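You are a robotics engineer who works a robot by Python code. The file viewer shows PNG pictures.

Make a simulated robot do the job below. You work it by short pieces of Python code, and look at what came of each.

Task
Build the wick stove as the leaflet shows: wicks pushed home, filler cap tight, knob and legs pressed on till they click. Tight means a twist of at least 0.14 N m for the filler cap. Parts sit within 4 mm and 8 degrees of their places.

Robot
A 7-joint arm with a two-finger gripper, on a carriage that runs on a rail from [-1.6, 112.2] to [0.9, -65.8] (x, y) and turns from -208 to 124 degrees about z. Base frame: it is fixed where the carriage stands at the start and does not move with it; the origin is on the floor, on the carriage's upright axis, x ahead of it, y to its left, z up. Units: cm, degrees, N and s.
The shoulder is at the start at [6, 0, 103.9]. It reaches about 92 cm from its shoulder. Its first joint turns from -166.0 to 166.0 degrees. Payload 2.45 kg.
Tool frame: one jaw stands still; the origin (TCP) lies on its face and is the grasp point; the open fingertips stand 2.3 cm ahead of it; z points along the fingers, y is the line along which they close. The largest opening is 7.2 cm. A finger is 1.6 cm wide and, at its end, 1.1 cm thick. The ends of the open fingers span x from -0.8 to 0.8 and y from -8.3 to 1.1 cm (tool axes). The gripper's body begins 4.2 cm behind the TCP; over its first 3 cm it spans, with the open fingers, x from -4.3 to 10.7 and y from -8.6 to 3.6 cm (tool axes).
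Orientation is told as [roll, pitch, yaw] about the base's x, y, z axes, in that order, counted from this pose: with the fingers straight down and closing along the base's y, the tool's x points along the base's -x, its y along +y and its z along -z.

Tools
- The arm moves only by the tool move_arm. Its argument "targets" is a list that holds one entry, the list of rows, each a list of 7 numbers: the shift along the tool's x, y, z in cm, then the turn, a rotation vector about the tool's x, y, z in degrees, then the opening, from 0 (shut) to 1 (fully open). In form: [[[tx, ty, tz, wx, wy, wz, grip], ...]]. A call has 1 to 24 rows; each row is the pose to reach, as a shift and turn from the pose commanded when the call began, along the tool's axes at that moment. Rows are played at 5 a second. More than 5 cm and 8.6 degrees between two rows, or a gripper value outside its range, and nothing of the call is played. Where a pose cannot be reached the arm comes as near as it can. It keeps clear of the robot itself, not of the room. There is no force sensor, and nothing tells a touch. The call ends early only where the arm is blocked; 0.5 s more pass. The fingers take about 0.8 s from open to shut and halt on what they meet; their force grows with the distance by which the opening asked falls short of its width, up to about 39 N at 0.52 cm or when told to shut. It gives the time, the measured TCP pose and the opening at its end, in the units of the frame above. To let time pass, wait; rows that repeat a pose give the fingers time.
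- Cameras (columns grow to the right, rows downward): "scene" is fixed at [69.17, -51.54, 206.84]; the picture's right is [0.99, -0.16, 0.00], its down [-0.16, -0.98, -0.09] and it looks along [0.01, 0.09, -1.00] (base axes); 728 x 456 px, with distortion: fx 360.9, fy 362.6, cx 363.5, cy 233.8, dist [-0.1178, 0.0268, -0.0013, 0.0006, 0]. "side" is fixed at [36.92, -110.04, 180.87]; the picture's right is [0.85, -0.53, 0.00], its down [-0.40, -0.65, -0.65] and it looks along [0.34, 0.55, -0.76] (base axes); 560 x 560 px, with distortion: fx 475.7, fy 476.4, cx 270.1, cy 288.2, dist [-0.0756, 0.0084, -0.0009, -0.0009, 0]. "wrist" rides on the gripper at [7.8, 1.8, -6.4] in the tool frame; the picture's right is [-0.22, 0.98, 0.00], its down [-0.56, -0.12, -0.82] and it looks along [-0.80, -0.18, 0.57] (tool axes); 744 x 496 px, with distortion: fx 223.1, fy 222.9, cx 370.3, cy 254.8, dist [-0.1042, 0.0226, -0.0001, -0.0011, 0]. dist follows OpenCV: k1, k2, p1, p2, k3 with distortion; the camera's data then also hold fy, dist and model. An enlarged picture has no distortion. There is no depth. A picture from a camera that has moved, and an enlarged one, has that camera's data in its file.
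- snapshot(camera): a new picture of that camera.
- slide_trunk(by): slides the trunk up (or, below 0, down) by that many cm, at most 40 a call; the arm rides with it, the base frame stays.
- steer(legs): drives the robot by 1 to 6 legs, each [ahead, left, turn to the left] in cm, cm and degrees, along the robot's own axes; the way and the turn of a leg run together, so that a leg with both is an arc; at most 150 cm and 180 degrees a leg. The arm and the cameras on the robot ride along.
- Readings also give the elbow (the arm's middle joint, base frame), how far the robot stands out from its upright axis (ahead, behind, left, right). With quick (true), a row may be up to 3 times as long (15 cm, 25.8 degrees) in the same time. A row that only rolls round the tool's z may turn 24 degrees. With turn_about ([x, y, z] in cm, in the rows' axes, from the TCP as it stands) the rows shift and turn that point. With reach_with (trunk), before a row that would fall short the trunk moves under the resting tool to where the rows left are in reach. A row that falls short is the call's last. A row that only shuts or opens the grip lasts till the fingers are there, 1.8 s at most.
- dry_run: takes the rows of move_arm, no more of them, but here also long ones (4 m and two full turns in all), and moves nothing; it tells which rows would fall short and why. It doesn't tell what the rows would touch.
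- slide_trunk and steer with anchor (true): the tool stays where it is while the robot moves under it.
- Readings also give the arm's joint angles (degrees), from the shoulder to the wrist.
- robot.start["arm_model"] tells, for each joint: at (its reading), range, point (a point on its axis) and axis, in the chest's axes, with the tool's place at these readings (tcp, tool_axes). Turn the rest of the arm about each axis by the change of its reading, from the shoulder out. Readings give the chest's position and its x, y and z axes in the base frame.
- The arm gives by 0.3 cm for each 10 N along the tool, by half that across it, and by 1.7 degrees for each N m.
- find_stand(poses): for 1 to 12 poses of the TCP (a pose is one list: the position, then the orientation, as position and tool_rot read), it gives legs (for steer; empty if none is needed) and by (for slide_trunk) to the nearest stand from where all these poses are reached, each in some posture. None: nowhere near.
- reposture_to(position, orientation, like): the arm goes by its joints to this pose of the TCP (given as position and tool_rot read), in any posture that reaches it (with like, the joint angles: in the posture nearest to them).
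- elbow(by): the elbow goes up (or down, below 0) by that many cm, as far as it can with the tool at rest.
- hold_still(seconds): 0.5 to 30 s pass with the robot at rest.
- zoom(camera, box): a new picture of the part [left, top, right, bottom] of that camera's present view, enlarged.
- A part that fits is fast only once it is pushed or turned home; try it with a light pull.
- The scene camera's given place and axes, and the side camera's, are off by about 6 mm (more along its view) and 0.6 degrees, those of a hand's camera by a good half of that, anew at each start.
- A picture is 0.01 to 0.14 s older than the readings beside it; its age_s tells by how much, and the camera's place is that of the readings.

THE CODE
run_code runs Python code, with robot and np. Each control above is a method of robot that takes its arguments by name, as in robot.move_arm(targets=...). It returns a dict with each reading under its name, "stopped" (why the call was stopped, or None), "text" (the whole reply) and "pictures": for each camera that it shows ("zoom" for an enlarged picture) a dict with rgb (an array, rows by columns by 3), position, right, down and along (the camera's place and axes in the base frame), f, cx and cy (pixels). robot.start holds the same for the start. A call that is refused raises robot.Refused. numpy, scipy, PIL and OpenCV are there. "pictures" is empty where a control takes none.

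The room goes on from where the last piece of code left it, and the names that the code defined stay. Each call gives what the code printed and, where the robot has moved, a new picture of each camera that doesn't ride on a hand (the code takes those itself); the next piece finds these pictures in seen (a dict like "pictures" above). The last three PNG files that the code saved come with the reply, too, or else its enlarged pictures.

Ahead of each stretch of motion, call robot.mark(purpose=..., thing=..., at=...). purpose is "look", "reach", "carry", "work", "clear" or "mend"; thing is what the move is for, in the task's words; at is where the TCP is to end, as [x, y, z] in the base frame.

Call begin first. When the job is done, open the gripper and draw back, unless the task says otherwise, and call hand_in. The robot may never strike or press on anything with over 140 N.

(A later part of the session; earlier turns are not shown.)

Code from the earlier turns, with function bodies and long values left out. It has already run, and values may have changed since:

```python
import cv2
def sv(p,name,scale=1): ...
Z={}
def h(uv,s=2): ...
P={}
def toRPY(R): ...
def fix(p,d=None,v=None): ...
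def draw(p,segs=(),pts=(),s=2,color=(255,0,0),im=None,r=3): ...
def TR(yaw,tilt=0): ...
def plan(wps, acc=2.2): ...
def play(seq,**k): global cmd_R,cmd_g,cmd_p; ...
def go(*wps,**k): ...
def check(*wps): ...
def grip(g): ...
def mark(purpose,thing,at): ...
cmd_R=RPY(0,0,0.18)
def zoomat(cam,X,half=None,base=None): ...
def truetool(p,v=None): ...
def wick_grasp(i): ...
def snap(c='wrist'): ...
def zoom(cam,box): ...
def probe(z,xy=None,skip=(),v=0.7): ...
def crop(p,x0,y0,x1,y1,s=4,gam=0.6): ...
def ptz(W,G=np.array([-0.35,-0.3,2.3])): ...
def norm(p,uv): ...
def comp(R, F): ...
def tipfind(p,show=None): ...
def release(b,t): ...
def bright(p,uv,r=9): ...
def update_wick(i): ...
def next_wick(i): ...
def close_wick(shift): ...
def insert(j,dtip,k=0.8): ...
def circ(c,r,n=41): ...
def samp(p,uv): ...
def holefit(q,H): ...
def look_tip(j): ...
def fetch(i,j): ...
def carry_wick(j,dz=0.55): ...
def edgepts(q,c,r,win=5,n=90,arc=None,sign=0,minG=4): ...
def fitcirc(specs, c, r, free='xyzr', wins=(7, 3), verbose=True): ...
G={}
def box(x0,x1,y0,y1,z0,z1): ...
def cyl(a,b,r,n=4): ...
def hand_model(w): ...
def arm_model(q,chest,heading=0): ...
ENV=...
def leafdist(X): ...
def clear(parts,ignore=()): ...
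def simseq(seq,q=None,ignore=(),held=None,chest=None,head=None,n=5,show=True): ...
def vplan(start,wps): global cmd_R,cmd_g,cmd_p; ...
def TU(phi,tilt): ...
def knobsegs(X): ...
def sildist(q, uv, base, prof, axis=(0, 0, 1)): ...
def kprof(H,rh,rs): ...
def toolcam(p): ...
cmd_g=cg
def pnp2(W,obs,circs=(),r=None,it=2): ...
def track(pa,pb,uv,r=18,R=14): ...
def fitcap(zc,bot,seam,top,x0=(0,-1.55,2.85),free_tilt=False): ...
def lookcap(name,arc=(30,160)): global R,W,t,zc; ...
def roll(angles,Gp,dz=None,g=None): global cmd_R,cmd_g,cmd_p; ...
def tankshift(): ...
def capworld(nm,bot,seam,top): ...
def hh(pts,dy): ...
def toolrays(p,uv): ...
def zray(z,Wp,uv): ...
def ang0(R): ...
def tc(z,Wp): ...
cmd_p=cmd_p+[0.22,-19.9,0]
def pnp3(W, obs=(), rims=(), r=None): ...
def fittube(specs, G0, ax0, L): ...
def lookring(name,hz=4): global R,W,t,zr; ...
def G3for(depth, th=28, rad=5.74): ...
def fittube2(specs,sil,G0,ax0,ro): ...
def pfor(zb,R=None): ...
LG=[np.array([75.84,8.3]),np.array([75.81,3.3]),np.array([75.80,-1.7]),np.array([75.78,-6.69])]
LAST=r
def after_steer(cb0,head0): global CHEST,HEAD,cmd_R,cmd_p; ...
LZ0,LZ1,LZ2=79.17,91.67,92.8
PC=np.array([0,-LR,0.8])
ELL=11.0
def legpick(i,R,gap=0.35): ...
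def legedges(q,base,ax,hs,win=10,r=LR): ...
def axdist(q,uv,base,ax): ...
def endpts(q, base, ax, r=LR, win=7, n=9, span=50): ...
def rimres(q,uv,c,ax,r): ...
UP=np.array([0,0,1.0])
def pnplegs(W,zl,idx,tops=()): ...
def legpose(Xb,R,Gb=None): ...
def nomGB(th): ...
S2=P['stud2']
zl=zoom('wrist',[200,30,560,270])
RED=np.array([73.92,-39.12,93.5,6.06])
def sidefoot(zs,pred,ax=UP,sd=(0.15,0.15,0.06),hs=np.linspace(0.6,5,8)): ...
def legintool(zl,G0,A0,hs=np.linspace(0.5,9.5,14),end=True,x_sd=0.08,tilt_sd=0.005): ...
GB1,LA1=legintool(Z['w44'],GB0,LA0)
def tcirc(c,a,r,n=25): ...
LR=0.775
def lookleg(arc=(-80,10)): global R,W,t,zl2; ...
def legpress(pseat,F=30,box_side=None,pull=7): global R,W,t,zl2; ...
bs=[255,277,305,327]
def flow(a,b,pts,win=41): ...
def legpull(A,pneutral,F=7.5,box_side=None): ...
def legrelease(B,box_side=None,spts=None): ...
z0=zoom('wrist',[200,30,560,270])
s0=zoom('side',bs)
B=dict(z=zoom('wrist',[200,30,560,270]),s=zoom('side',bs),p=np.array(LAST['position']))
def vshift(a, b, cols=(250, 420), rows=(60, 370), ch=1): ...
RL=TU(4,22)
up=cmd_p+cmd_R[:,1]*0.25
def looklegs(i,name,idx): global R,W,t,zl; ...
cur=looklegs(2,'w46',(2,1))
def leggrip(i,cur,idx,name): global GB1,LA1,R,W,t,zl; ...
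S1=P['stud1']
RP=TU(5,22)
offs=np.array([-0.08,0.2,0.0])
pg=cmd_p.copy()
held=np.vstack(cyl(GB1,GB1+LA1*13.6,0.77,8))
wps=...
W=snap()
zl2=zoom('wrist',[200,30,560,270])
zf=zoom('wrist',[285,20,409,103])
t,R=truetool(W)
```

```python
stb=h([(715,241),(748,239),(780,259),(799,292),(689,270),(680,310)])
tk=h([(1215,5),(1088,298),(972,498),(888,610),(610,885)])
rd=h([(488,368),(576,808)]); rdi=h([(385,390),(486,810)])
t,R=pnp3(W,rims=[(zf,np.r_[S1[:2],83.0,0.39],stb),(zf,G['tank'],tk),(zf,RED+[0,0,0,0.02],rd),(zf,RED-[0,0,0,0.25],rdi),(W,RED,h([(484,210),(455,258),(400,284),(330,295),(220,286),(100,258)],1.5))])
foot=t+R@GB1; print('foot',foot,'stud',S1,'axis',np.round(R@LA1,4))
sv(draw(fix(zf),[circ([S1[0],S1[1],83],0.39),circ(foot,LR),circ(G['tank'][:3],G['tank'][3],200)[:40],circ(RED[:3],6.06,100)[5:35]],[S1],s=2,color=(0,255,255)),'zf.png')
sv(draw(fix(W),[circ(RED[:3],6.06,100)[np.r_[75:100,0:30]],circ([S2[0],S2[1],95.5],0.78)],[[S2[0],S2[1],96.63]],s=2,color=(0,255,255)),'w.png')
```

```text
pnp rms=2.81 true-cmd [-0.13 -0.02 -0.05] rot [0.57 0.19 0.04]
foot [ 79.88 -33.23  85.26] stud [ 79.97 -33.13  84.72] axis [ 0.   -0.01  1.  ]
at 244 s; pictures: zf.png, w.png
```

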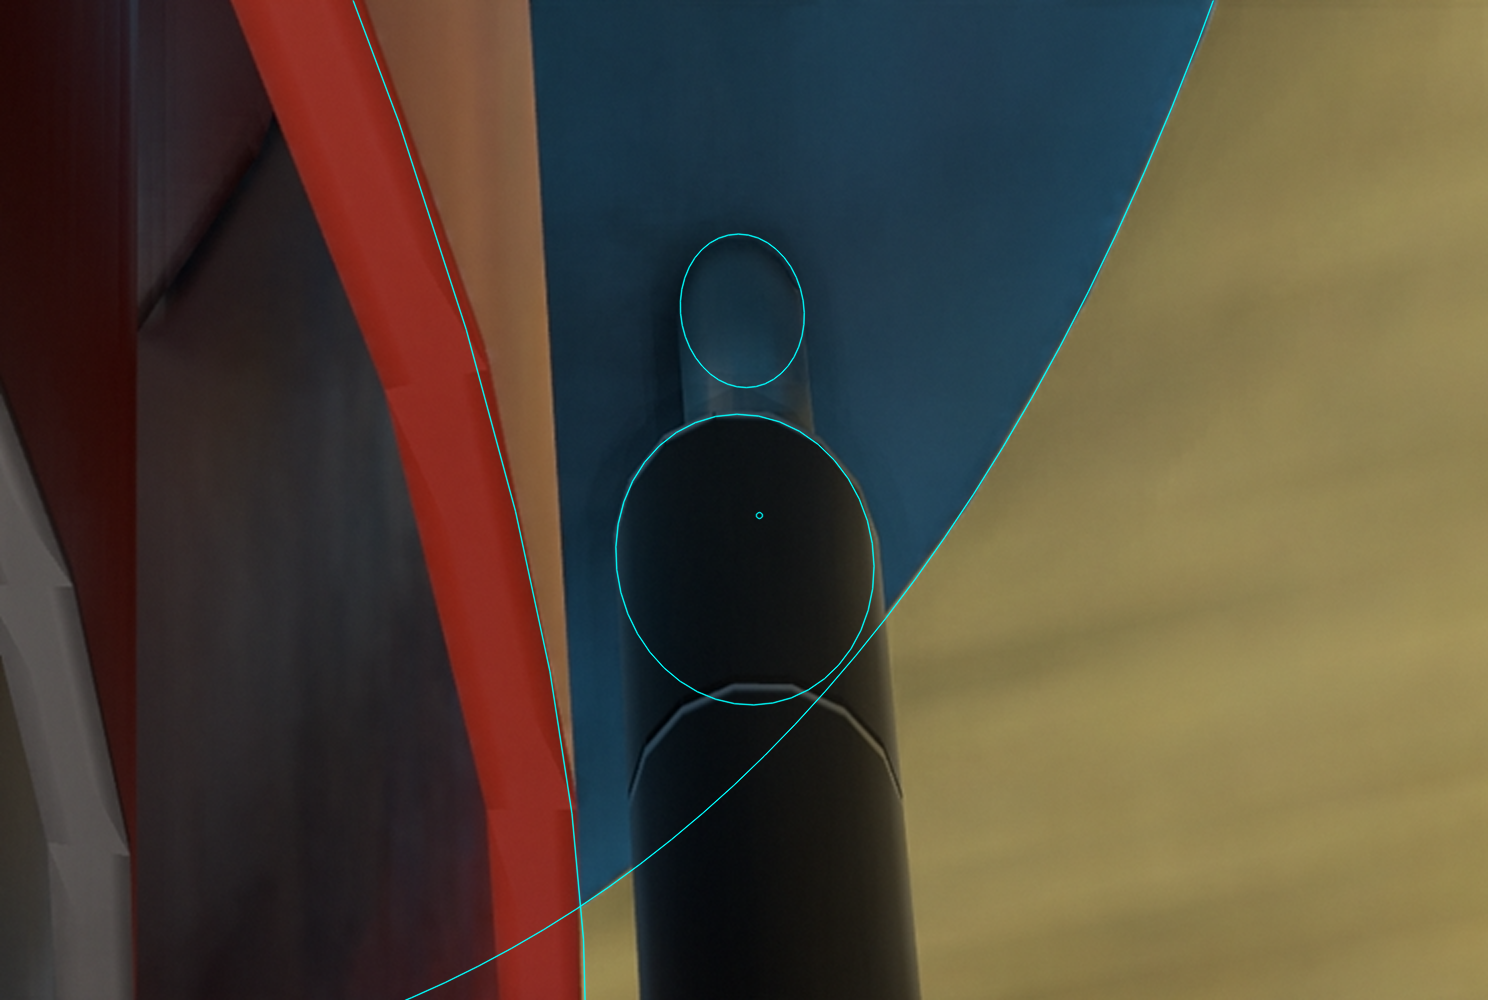

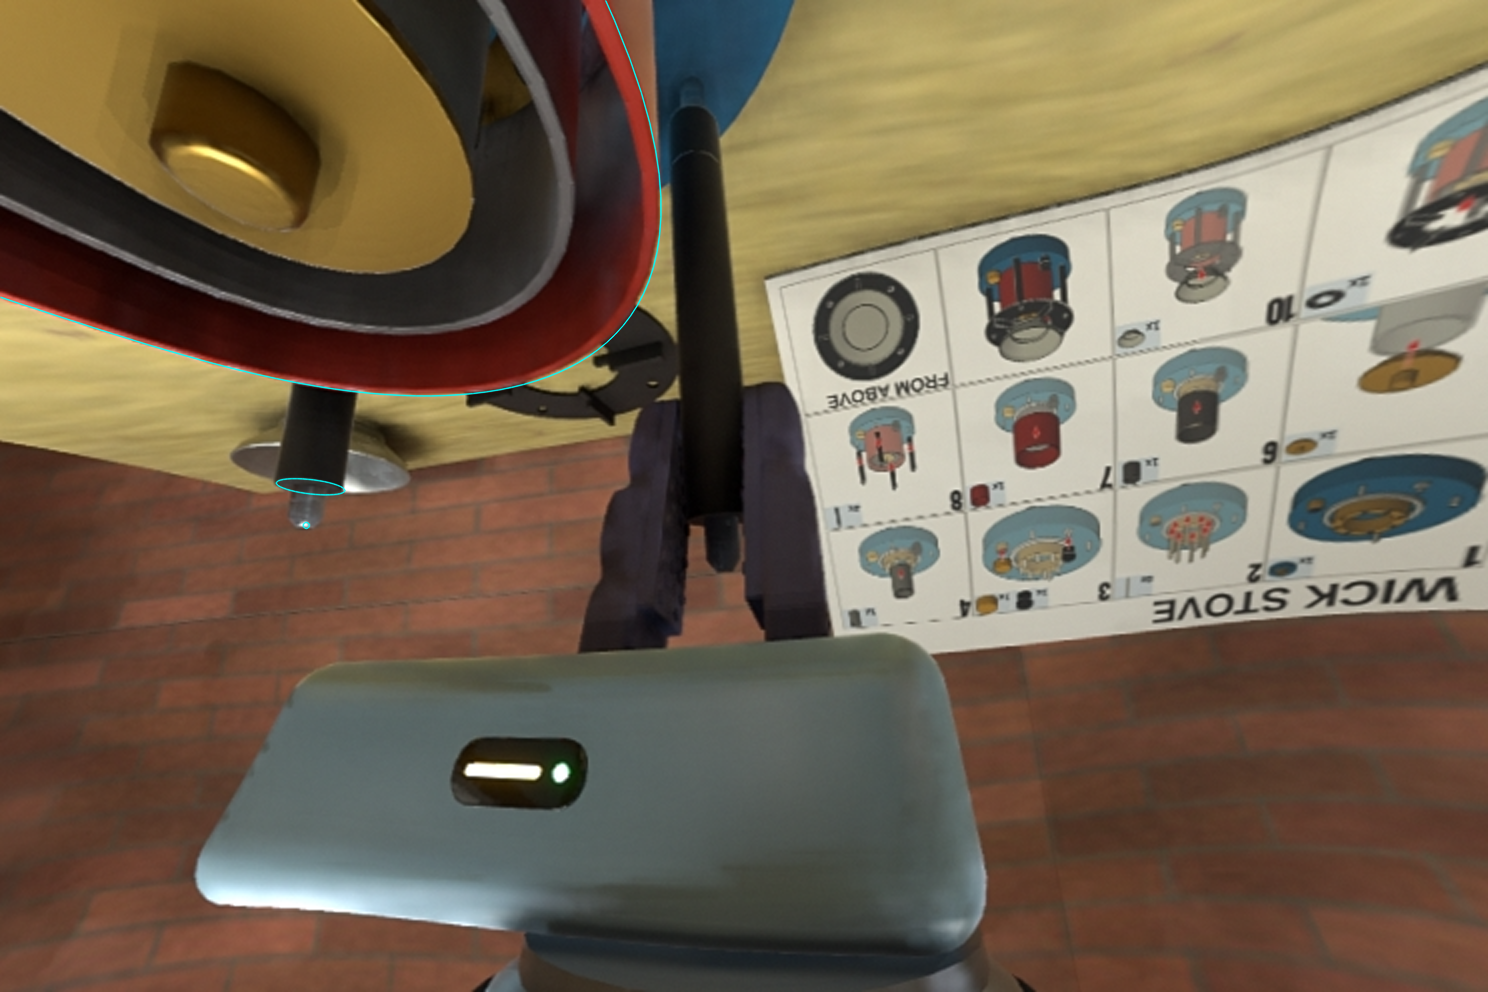

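```python
import inspect
print(cmd_p, cmd_g, toRPY(cmd_R))
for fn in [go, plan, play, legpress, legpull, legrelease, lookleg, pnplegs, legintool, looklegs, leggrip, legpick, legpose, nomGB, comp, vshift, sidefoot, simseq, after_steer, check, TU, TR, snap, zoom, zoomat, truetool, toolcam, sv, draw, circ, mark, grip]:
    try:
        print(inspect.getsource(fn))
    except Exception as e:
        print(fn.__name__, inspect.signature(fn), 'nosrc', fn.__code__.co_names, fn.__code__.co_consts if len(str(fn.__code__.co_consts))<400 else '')
```

```text
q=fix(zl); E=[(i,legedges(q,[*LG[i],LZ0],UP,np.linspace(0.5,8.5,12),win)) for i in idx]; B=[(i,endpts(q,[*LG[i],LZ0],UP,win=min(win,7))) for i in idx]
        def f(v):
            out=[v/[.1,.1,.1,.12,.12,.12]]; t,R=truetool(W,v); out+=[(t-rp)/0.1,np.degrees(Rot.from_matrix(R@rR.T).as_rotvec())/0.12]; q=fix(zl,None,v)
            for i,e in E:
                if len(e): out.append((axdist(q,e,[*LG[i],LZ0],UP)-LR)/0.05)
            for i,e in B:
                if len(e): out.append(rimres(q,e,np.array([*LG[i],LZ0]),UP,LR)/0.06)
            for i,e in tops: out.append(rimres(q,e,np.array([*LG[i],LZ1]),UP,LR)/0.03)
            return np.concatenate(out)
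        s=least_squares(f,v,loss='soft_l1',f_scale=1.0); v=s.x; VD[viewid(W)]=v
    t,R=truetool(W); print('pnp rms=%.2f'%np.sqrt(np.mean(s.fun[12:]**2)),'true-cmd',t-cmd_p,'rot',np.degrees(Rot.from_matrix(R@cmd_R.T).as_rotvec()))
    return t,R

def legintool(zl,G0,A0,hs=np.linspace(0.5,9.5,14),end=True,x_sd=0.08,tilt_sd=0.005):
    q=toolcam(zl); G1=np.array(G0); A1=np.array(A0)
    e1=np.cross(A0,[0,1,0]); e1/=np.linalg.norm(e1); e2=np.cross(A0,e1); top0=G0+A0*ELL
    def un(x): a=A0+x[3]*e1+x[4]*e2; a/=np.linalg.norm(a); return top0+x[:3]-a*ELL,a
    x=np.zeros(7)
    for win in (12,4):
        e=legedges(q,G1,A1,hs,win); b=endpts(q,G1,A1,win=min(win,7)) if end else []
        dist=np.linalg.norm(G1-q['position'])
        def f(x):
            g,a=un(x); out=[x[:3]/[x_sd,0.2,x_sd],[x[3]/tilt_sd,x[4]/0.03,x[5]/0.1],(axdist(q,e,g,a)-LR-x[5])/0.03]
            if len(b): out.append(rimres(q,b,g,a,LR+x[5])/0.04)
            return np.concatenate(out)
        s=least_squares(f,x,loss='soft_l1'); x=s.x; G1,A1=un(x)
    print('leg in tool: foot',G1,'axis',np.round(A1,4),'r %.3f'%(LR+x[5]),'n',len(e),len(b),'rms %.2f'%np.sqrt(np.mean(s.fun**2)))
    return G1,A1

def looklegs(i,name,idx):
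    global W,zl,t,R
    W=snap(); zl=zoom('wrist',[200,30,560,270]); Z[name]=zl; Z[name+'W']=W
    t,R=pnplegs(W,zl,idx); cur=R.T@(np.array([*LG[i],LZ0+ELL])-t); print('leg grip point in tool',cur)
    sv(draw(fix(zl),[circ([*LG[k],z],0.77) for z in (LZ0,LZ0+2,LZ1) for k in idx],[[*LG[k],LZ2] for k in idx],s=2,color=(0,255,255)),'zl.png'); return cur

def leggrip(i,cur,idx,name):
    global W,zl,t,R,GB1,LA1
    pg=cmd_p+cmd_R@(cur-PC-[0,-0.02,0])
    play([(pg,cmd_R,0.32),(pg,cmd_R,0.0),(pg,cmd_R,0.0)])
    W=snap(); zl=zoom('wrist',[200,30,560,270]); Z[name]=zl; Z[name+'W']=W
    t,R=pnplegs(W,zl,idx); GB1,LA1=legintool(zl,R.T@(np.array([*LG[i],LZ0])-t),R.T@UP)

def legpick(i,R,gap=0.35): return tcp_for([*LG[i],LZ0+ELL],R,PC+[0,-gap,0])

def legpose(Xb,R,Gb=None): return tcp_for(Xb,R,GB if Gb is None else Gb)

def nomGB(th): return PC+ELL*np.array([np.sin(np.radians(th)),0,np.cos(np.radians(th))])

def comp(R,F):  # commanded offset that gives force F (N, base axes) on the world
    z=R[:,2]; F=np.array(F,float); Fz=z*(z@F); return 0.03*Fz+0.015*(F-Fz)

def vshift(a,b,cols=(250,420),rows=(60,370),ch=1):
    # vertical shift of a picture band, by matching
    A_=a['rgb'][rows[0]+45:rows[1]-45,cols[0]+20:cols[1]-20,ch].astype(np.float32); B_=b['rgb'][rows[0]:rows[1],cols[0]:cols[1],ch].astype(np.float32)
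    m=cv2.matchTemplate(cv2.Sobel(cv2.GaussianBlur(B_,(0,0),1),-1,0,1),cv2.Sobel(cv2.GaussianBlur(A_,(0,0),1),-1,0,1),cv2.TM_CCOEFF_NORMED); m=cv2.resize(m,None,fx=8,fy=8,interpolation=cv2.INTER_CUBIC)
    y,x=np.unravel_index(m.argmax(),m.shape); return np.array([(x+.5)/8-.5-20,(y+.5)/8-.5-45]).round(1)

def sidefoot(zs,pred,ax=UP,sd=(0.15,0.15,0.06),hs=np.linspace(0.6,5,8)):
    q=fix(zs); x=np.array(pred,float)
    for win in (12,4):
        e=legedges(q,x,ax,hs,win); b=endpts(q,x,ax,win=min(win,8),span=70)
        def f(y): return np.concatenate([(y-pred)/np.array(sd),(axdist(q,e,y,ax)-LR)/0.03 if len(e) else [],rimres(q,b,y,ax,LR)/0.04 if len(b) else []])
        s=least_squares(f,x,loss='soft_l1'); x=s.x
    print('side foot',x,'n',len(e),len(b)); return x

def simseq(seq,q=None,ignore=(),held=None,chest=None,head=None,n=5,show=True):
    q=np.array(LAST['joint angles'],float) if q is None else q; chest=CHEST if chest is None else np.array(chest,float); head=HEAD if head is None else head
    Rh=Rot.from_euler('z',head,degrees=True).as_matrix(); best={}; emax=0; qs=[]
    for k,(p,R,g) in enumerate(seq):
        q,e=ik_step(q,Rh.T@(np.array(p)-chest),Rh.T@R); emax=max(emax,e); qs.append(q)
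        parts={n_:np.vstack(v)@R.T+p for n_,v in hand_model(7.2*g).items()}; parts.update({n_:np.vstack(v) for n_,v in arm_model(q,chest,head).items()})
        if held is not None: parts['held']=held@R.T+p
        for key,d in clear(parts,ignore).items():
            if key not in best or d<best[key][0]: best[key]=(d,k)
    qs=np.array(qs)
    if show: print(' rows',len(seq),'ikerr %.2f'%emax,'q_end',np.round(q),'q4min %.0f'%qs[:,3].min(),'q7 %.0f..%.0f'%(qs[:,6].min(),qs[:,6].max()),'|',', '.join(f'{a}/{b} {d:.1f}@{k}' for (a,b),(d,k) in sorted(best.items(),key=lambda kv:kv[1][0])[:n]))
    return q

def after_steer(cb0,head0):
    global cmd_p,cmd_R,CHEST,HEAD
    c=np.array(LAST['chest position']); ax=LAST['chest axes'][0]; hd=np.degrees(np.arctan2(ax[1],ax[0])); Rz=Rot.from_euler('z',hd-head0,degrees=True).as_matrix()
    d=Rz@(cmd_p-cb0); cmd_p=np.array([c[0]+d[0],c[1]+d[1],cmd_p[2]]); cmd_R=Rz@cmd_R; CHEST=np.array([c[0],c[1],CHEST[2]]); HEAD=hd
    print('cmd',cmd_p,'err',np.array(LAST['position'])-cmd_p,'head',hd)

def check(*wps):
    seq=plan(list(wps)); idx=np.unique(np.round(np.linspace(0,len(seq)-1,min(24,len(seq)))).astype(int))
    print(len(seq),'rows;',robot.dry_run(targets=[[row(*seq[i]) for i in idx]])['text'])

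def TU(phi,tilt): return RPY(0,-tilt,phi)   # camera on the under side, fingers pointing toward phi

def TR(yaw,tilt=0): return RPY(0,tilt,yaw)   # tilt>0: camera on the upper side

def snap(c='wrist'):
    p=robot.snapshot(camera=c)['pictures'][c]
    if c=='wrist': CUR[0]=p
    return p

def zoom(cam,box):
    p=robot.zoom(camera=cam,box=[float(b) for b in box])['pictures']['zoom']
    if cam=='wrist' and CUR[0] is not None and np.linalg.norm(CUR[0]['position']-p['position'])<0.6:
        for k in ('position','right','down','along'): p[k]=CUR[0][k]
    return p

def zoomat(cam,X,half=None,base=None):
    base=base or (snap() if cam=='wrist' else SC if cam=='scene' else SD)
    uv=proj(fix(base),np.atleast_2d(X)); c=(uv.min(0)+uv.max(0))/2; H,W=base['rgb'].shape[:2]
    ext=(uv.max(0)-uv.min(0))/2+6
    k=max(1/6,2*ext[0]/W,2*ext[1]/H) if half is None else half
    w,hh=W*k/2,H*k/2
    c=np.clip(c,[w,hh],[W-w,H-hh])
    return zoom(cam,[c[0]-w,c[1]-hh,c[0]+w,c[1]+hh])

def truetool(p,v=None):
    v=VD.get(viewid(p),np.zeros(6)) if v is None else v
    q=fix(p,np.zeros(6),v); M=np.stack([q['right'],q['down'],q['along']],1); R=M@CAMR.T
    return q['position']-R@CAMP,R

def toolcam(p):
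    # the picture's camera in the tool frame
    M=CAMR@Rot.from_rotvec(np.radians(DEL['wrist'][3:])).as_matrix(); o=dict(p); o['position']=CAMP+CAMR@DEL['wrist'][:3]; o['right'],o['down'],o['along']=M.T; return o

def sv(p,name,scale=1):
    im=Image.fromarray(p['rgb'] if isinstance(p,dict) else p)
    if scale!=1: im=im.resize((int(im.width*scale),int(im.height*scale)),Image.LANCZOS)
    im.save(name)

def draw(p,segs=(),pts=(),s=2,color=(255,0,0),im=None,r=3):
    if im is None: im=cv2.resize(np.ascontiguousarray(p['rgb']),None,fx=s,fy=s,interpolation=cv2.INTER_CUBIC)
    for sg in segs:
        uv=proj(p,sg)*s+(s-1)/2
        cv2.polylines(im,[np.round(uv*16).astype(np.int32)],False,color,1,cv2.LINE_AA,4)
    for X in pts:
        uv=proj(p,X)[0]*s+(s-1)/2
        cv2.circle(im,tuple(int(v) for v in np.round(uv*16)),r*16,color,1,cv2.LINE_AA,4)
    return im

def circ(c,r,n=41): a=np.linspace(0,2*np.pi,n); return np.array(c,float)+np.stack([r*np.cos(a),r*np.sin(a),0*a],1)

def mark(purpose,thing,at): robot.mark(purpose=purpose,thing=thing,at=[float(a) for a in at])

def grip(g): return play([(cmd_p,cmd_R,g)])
at 244 s; pictures: none, as the robot has not moved
```

```python
print(cmd_p, cmd_g, toRPY(cmd_R))
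```

```text
[ 79.65 -32.54  97.16] 0.0 [  0. -22.   5.]
at 244 s; pictures: none, as the robot has not moved
```

```python
ENV.pop('leg2'); ENV.pop('stud1'); ENV['legS1']=(79.97,-33.13,0.78,83,96.7)
print(ENV)
p0=cmd_p+[0.09,0.10,0]
go(dict(p=p0+[0,0,-0.25],v=1,b=0.1),dict(p=p0+[0,0,-1.3],v=0.8))
f_=lookleg()
zw=zoom('wrist',[285,20,409,103]); sv(zw,'a.png'); sv(zl2,'b.png')
```

```text
{'tank': (73.99, -39.16, 10.36, 78.02, 82.95), 'spindle': (82.37, -39.14, 0.3, 78.02, 84.8), 'tube2': (73.95, -39.29, 4.7, 83, 92.5), 'tube3': (73.97, -39.1, 6.06, 83, 93.5), 'pan': (105.67, -77.19, 7.3, 78.02, 82.5), 'grate': (101.28, -48.97, 10.2, 78.02, 80.0), 'spr': (73.99, -39.19, 2.9, 92, 92.3), 'cap': (73.98, -30.77, 1.55, 78.02, 85.05), 'block': (60.5, -18, 9.9, 78.02, 82), 'stud0': (np.float64(67.9692704328615), np.float64(-33.18463053274744), 0.4, 78.02, 84.75), 'leg0': (np.float64(75.84), np.float64(8.3), 0.77, 78.02, 92.8), 'leg1': (np.float64(75.81), np.float64(3.3), 0.77, 78.02, 92.8), 'stud3': (np.float64(68.013238359429), np.float64(-45.19637452852339), 0.4, 78.02, 84.75), 'knob': (82.38, -39.14, 1.3, 78.02, 86.0), 'sprk': (73.99, -39.19, 0.68, 92, 93.6), 'stand': (75.8, 0.8, 9.8, 78.02, 79.15), 'legS2': (np.float64(80.01046084621758), np.float64(-45.140751445205794), 0.78, 83, 96.7), 'legS1': (79.97, -33.13, 0.78, 83, 96.7)}
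t=244.8 cmd=[ 79.74 -32.44  95.86] err=[-0.02 -0.13  0.04] rot_err=[ 0.29 -0.18 -0.09] w=1.48 q=[  5.  56.   2.  60. -10.  49. -24.] stop=None
pnp rms=2.36 sd [0.06 0.03 0.06 0.09 0.1  0.1 ] true-cmd [-0.   -0.1   0.03] rot [ 0.42 -0.25 -0.03]
wrist foot [ 80.19 -33.25  84.04] axis [-0. -0.  1.]
at 245 s; pictures: scene, side, a.png, b.png
```

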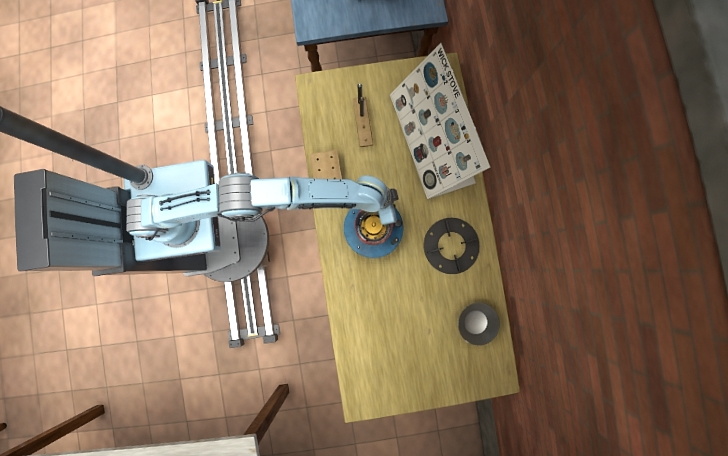

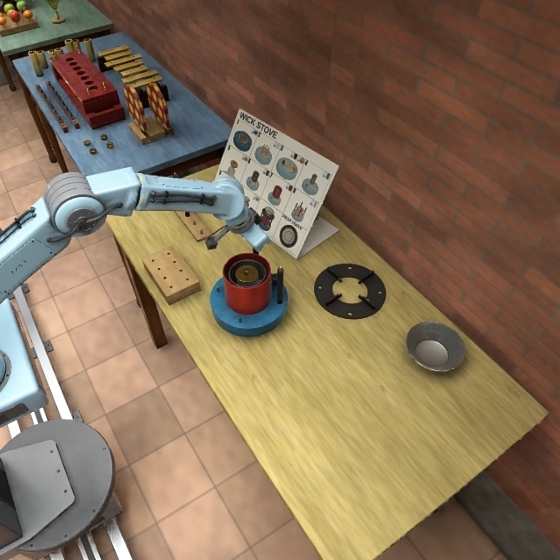

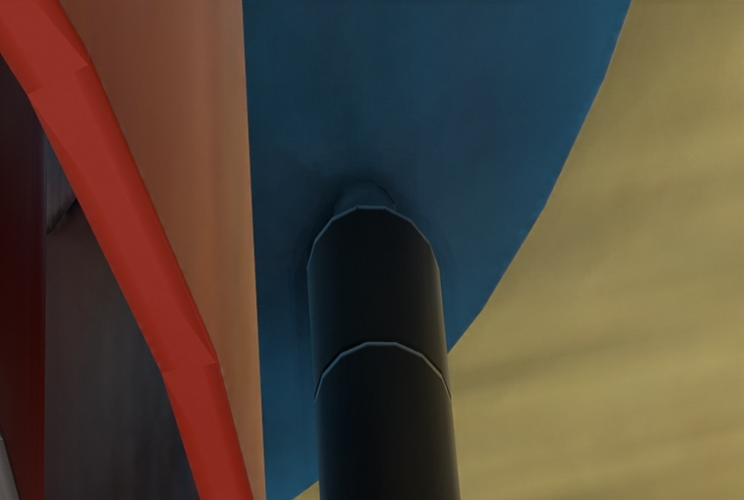

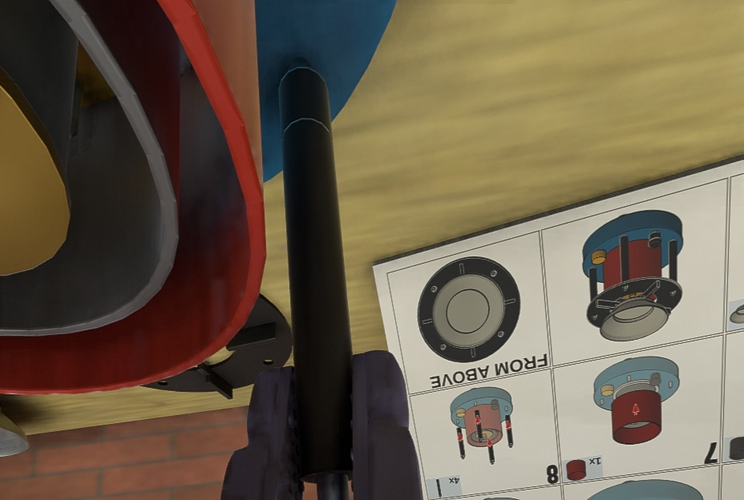

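```python
S1=np.array([79.97,-33.13,83.0])
G2,A2=legintool(zl2,GB1,LA1)
print(GB1, LA1)
im=draw(fix(zw),[circ(S1,0.4),circ(S1+[0,0,1.04],0.78)],[],s=2,color=(0,255,255))
im=draw(fix(zw),[circ(f_,0.78)],[],s=2,color=(255,0,0),im=im)
sv((255*(im/255.)**0.6).astype(np.uint8),'a.png')
```

```text
leg in tool: foot [ 4.11 -0.81 11.11] axis [-0.37  0.   -0.93] r 0.779 n 28 9 rms 0.48
[ 4.13 -0.83 11.11] [-0.38  0.   -0.93]
at 245 s; pictures: a.png
```

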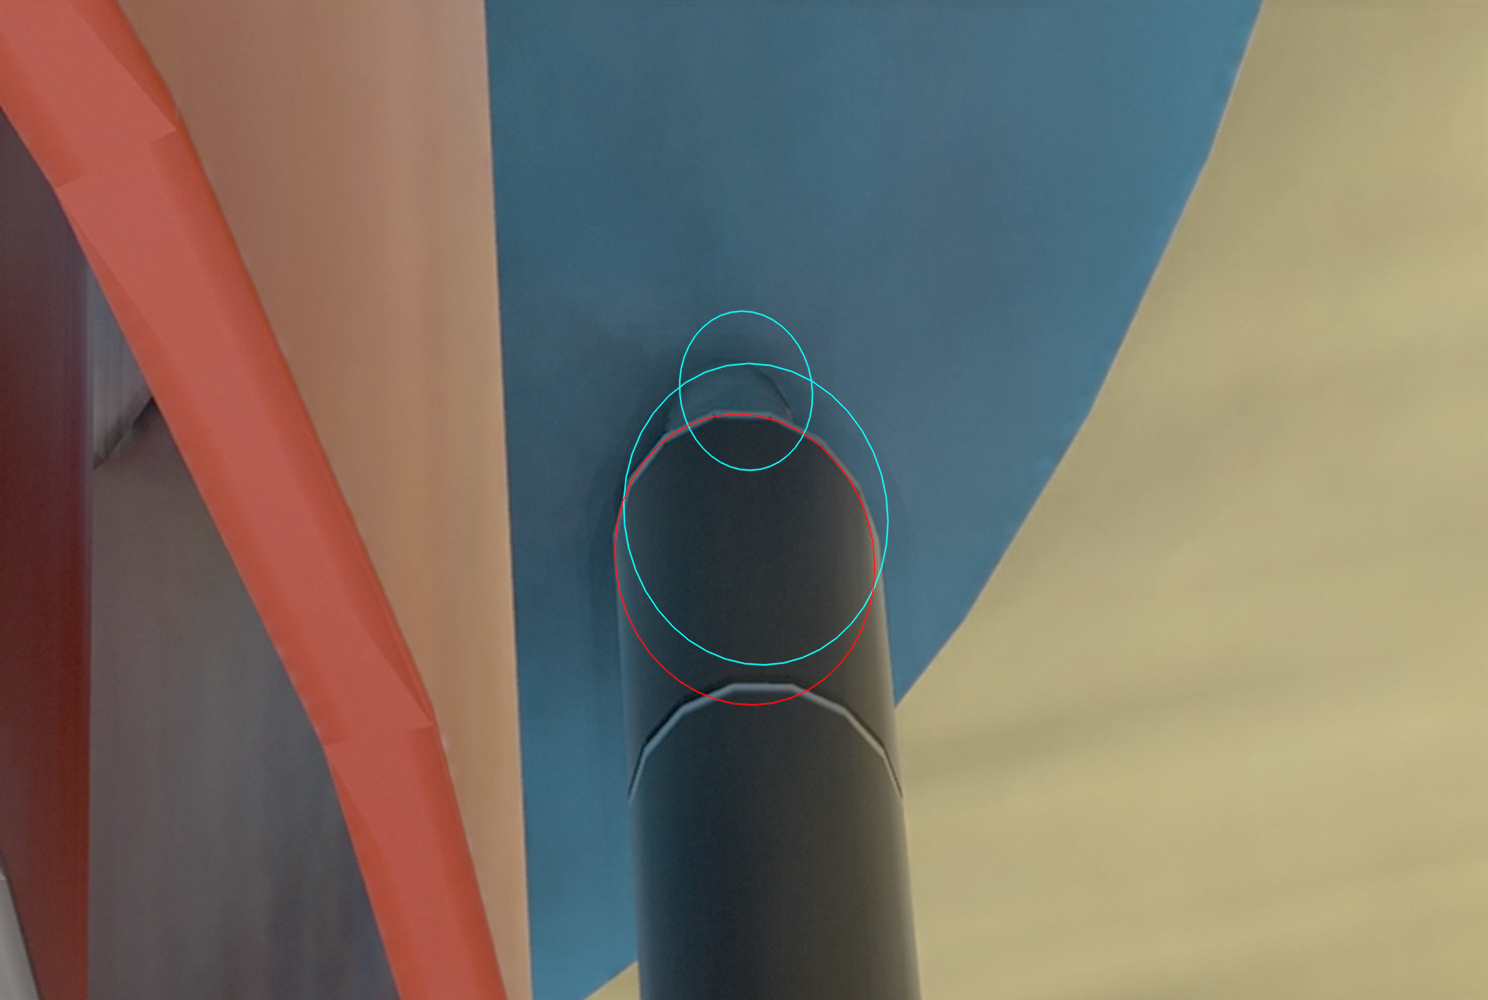

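```python
pseat=cmd_p+[0,0,-1.02]
A=legpress(pseat,30)
A['zf']=zoom('wrist',[285,20,409,103])
print(A['p'],A['e'],pseat)
f_=lookleg(); G2,A2=legintool(zl2,GB1,LA1)
sv((255*(A['zf']['rgb']/255.)**0.6).astype(np.uint8),'a.png',1.5)
```

```text
t=246.2 cmd=[ 79.89 -32.42  94.  ] err=[-0.22 -0.1   0.73] rot_err=[ 0.21 -0.28 -0.22] w=1.48 q=[  5.  57.   2.  60.  -9.  48. -24.] stop=None
[ 79.67 -32.52  94.73] [-0.22 -0.1   0.73] [ 79.74 -32.44  94.84]
pnp rms=4.75 sd [0.06 0.02 0.07 0.09 0.09 0.09] true-cmd [-0.18 -0.07  0.66] rot [ 0.2  -0.17 -0.15]
wrist foot [ 80.15 -33.25  82.82] axis [-0.  0.  1.]
leg in tool: foot [ 4.12 -0.83 11.11] axis [-0.37  0.01 -0.93] r 0.774 n 27 9 rms 0.65
at 246 s; pictures: scene, side, a.png
```

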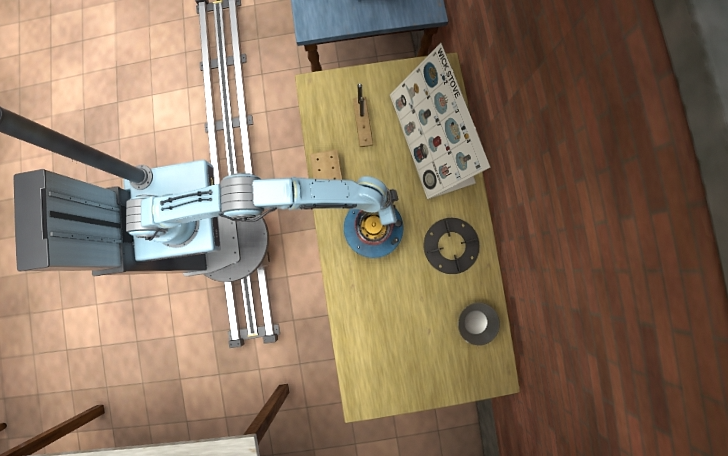

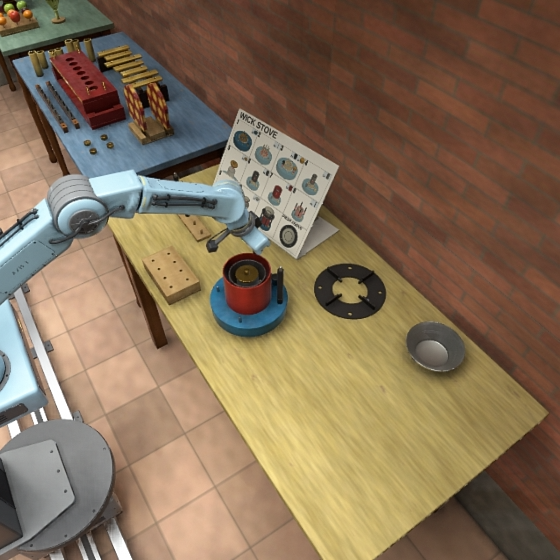

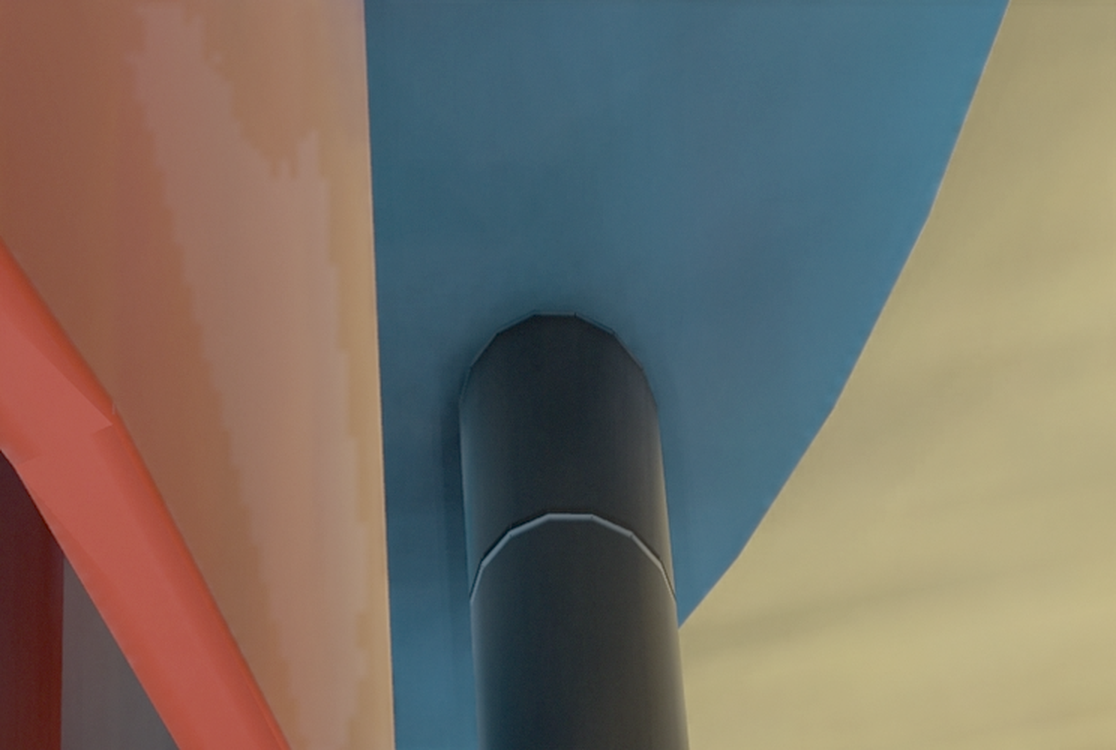

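```python
pn=np.array([79.74,-32.44,94.72])
B=legpull(A,pn,F=9.0)
print(cmd_p)
B['zf']=zoom('wrist',[285,20,409,103])
print('shift',vshift(A['zf'],B['zf'],cols=(420,700),rows=(0,490),ch=0), vshift(A['z'],B['z'],cols=(20,280),rows=(200,450),ch=0))
sv((255*(np.hstack([A['zf']['rgb'][100:400,200:550],B['zf']['rgb'][100:400,200:550]])/255.)**0.6).astype(np.uint8),'a.png',2)
```

```text
t=247.1 cmd=[ 79.69 -32.44  94.97] err=[-0.05 -0.08 -0.24] rot_err=[ 0.11 -0.19 -0.06] w=1.48 q=[  5.  57.   2.  61.  -9.  47. -23.] stop=None
tcp moved [-0.03  0.    0.  ]
[ 79.69 -32.44  94.97]
shift [ 0.4 -0.6] [0.7 0.3]
at 247 s; pictures: scene, side, ov.png, a.png
```

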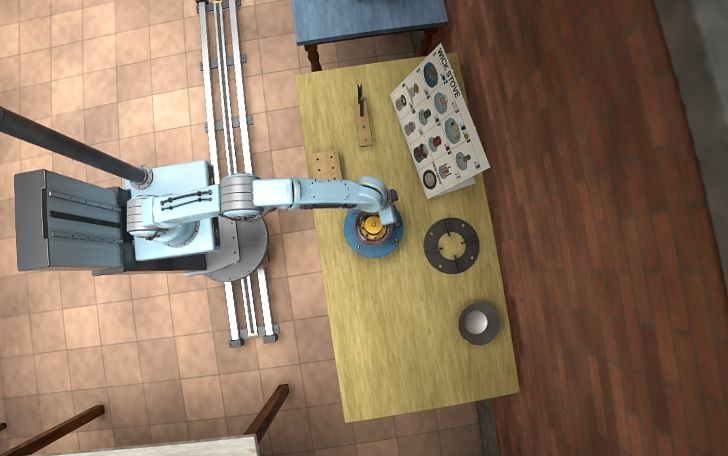

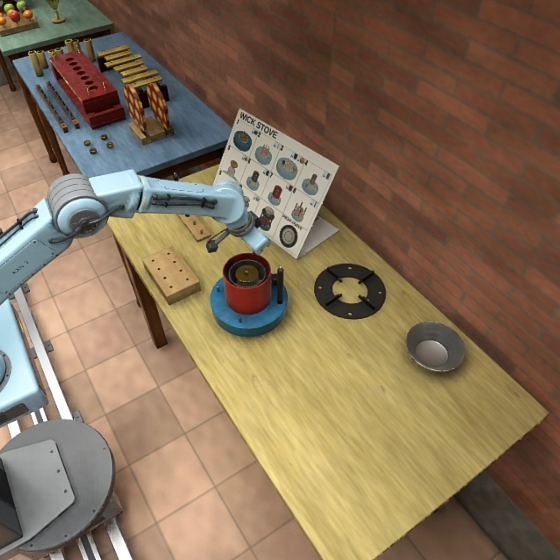

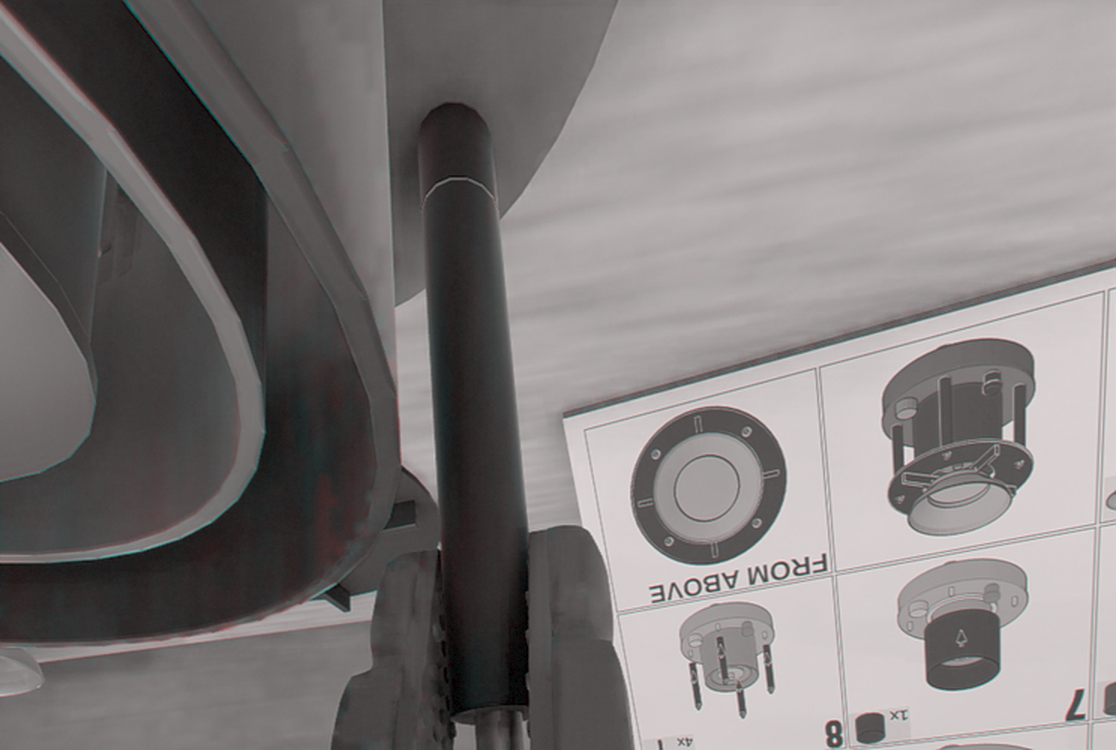

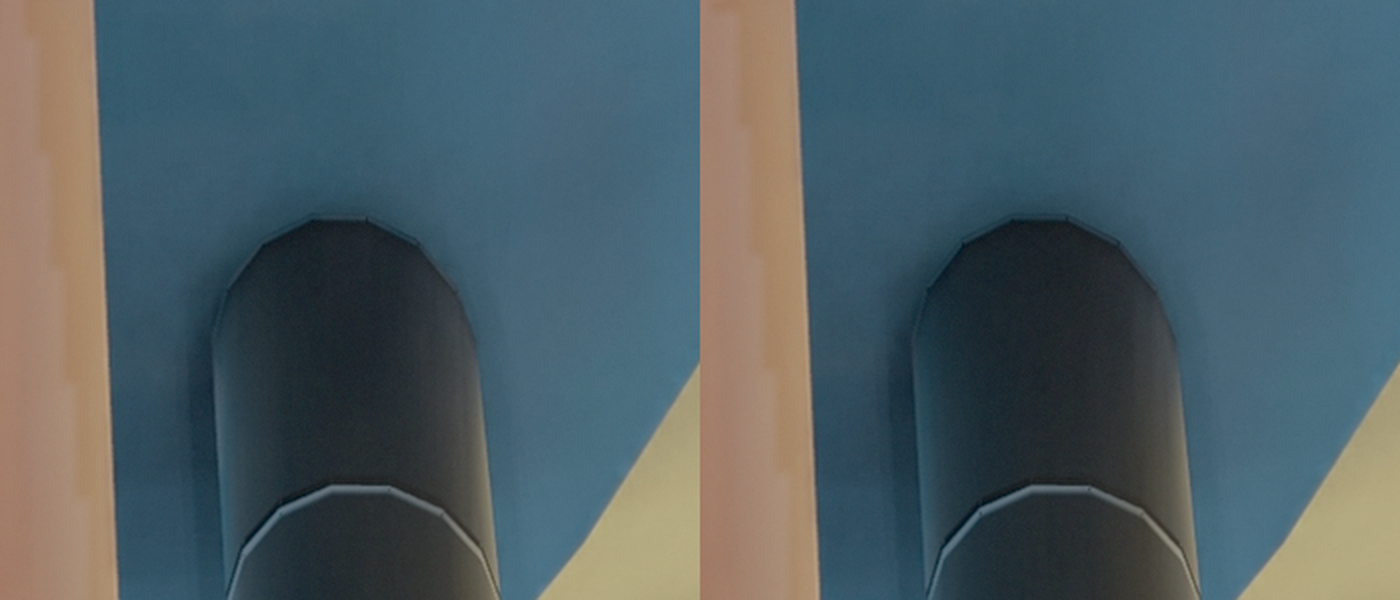

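```python
mark('clear','leg',cmd_p+[0,0,5.5])
play([(cmd_p,cmd_R,0.29)])
z2=zoom('wrist',[200,30,560,270]); zf=zoom('wrist',[285,20,409,103])
print('hand rose by',np.round(np.array(LAST['position'])-B['p'],2))
print('shift',vshift(B['zf'],zf,cols=(420,700),rows=(0,490),ch=0), vshift(B['z'],z2,cols=(20,280),rows=(200,450),ch=0))
im=np.dstack([B['z']['rgb'][:,:,1],z2['rgb'][:,:,1],z2['rgb'][:,:,1]])
sv((255*(im/255.)**0.6).astype(np.uint8),'ov2.png',1.5)
sv((255*(np.hstack([B['zf']['rgb'][100:400,200:550],zf['rgb'][100:400,200:550]])/255.)**0.6).astype(np.uint8),'a.png',2)
```

```text
t=247.7 cmd=[ 79.69 -32.44  94.97] err=[-0.15  0.07 -0.16] rot_err=[ 0.11 -0.19 -0.06] w=2.07 q=[  4.  56.   2.  61.  -9.  47. -23.] stop=None
hand rose by [-0.1   0.15  0.08]
shift [-15.6   7.4] [-5.6 -0.6]
at 248 s; pictures: scene, side, ov2.png, a.png
```

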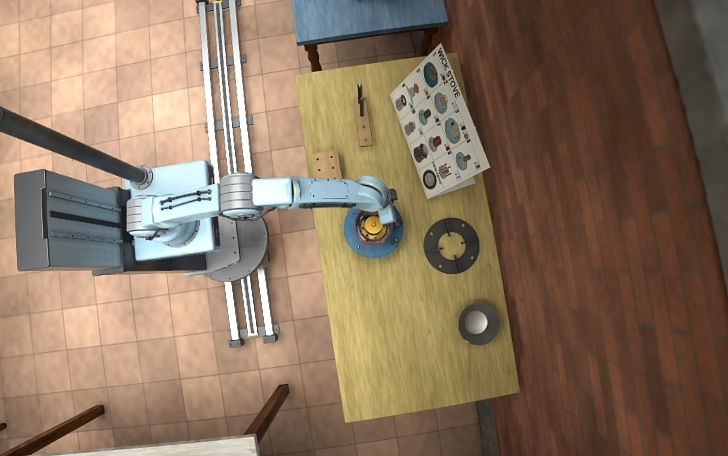

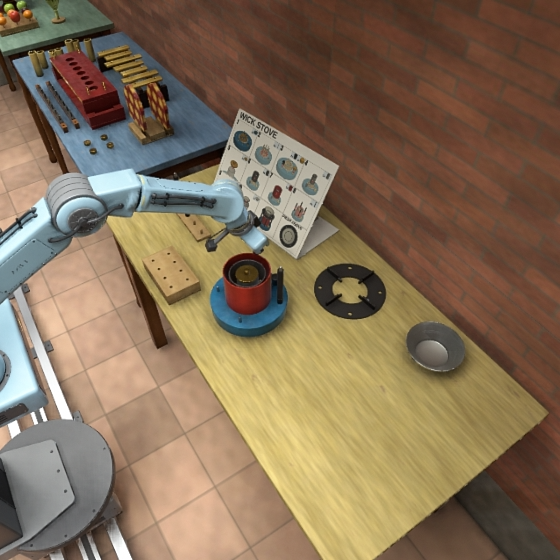

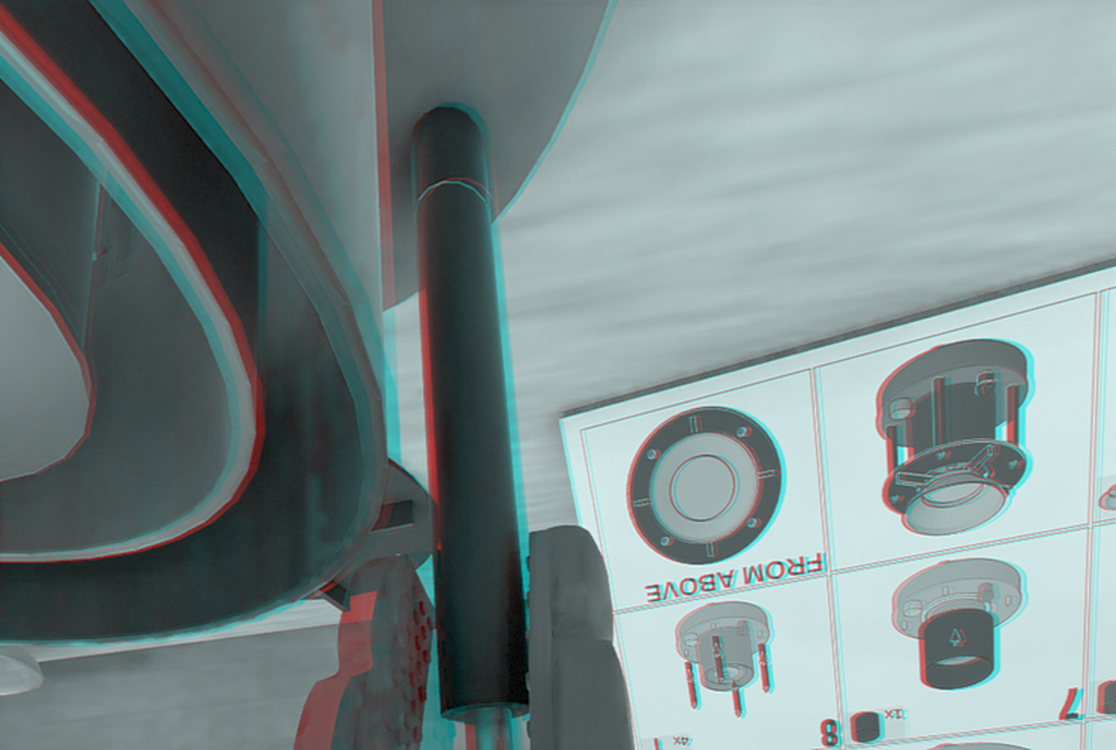

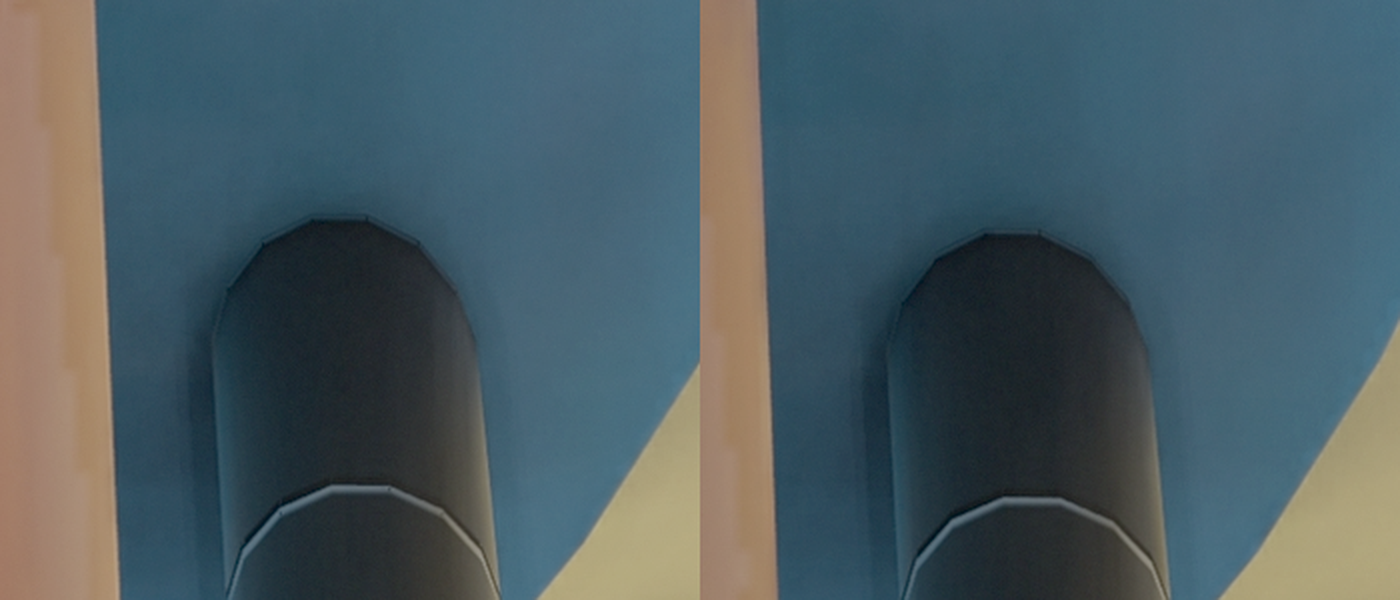

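```python
a=B['z']['rgb'][430:496,280:370]; b=z2['rgb'][430:496,280:370]
im=np.hstack([a,b]); im=(255*(im/255.)**0.5).astype(np.uint8); sv(im,'a.png',8)
```

```text
at 248 s; pictures: a.png
```

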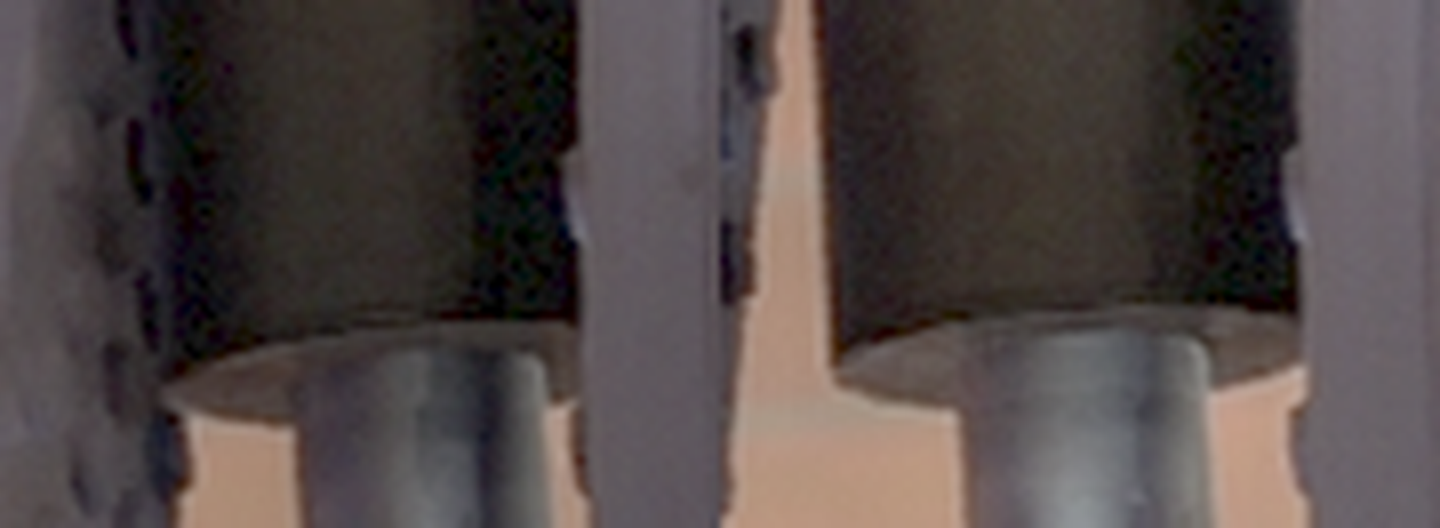

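```python
R3=TU(0,22)
pg=legpick(1,R3,0.5)-[-0.1,0.08,0.15]; print(pg)
p1=cmd_p+cmd_R@[0,0.1,0]
wps=[dict(p=p1+[0,0,0.6],v=1.5,b=0.3),dict(p=p1+[0,0,6.0],v=3.5,b=1.5),dict(p=pg+[0,-1,9.0],R=R3,g=0.40,b=3),dict(p=pg+[0,0,5.0],v=3,b=1),dict(p=pg,v=2.2)]
seq=plan(wps); q=simseq(seq,ignore=('legS1','leg1'),n=6); q=simseq(seq[5:-4],ignore=(),n=6)
for s in seq: print(np.round(s[0],1),round(s[2],2))
# placing
RP=TU(-25,22); S0=np.array([*P['stud0'][:2],83.0]); pp=legpose(S0,RP,nomGB(22)); print(pp)
q=simseq([(pg+(pp+[0,0,5]-pg)*k/5,RP,0.21) for k in range(1,6)]*2+[(pp,RP,0.34)]*3,q=q,ignore=('stud0','leg1'),n=6)
```

```text
[75.61  4.48 90.76]
 rows 15 ikerr 0.00 q_end [-32.  68. -11.  44. -16.  58.  14.] q4min 41 q7 -25..14 | moving/tube3 1.3@0, fixed/leg0 1.6@14, body/leg0 2.3@14, fixed/tube3 3.0@0, moving/tube2 3.0@0, motor/leg0 3.6@14
 rows 6 ikerr 0.00 q_end [-31.  62. -12.  42. -17.  66.   9.] q4min 42 q7 -8..9 | fixed/leg1 3.6@5, moving/leg1 4.2@5, fixed/leg0 4.8@5, moving/leg0 8.1@5, body/leg1 9.6@5, body/leg0 9.9@5
[ 79.7 -32.3  96.7] 0.29
[ 79.7 -32.3  99.8] 0.29
[ 79.4 -29.8 100.9] 0.3
[ 78.9 -25.5 100.7] 0.31
[ 78.4 -21.2 100.6] 0.32
[ 77.9 -16.9 100.4] 0.34
[ 77.4 -12.6 100.3] 0.35
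[ 76.9  -8.3 100.2] 0.36
[ 76.5  -3.9 100. ] 0.38
[76.   0.4 99.9] 0.39
[75.7  3.2 98.8] 0.4
[75.6  4.3 96.6] 0.4
[75.6  4.5 94.5] 0.4
[75.6  4.5 92.4] 0.4
[75.6  4.5 90.8] 0.4
[ 68.02 -32.37  94.74]
 rows 13 ikerr 0.00 q_end [ -7.  42. -12.  94.  -9.  29.  19.] q4min 57 q7 16..36 | moving/tube3 0.6@10, fixed/tube3 1.5@10, moving/tube2 2.0@10, fixed/tube2 3.0@10, moving/spr 3.8@10, fixed/spr 4.8@10
at 248 s; pictures: none, as the robot has not moved
```

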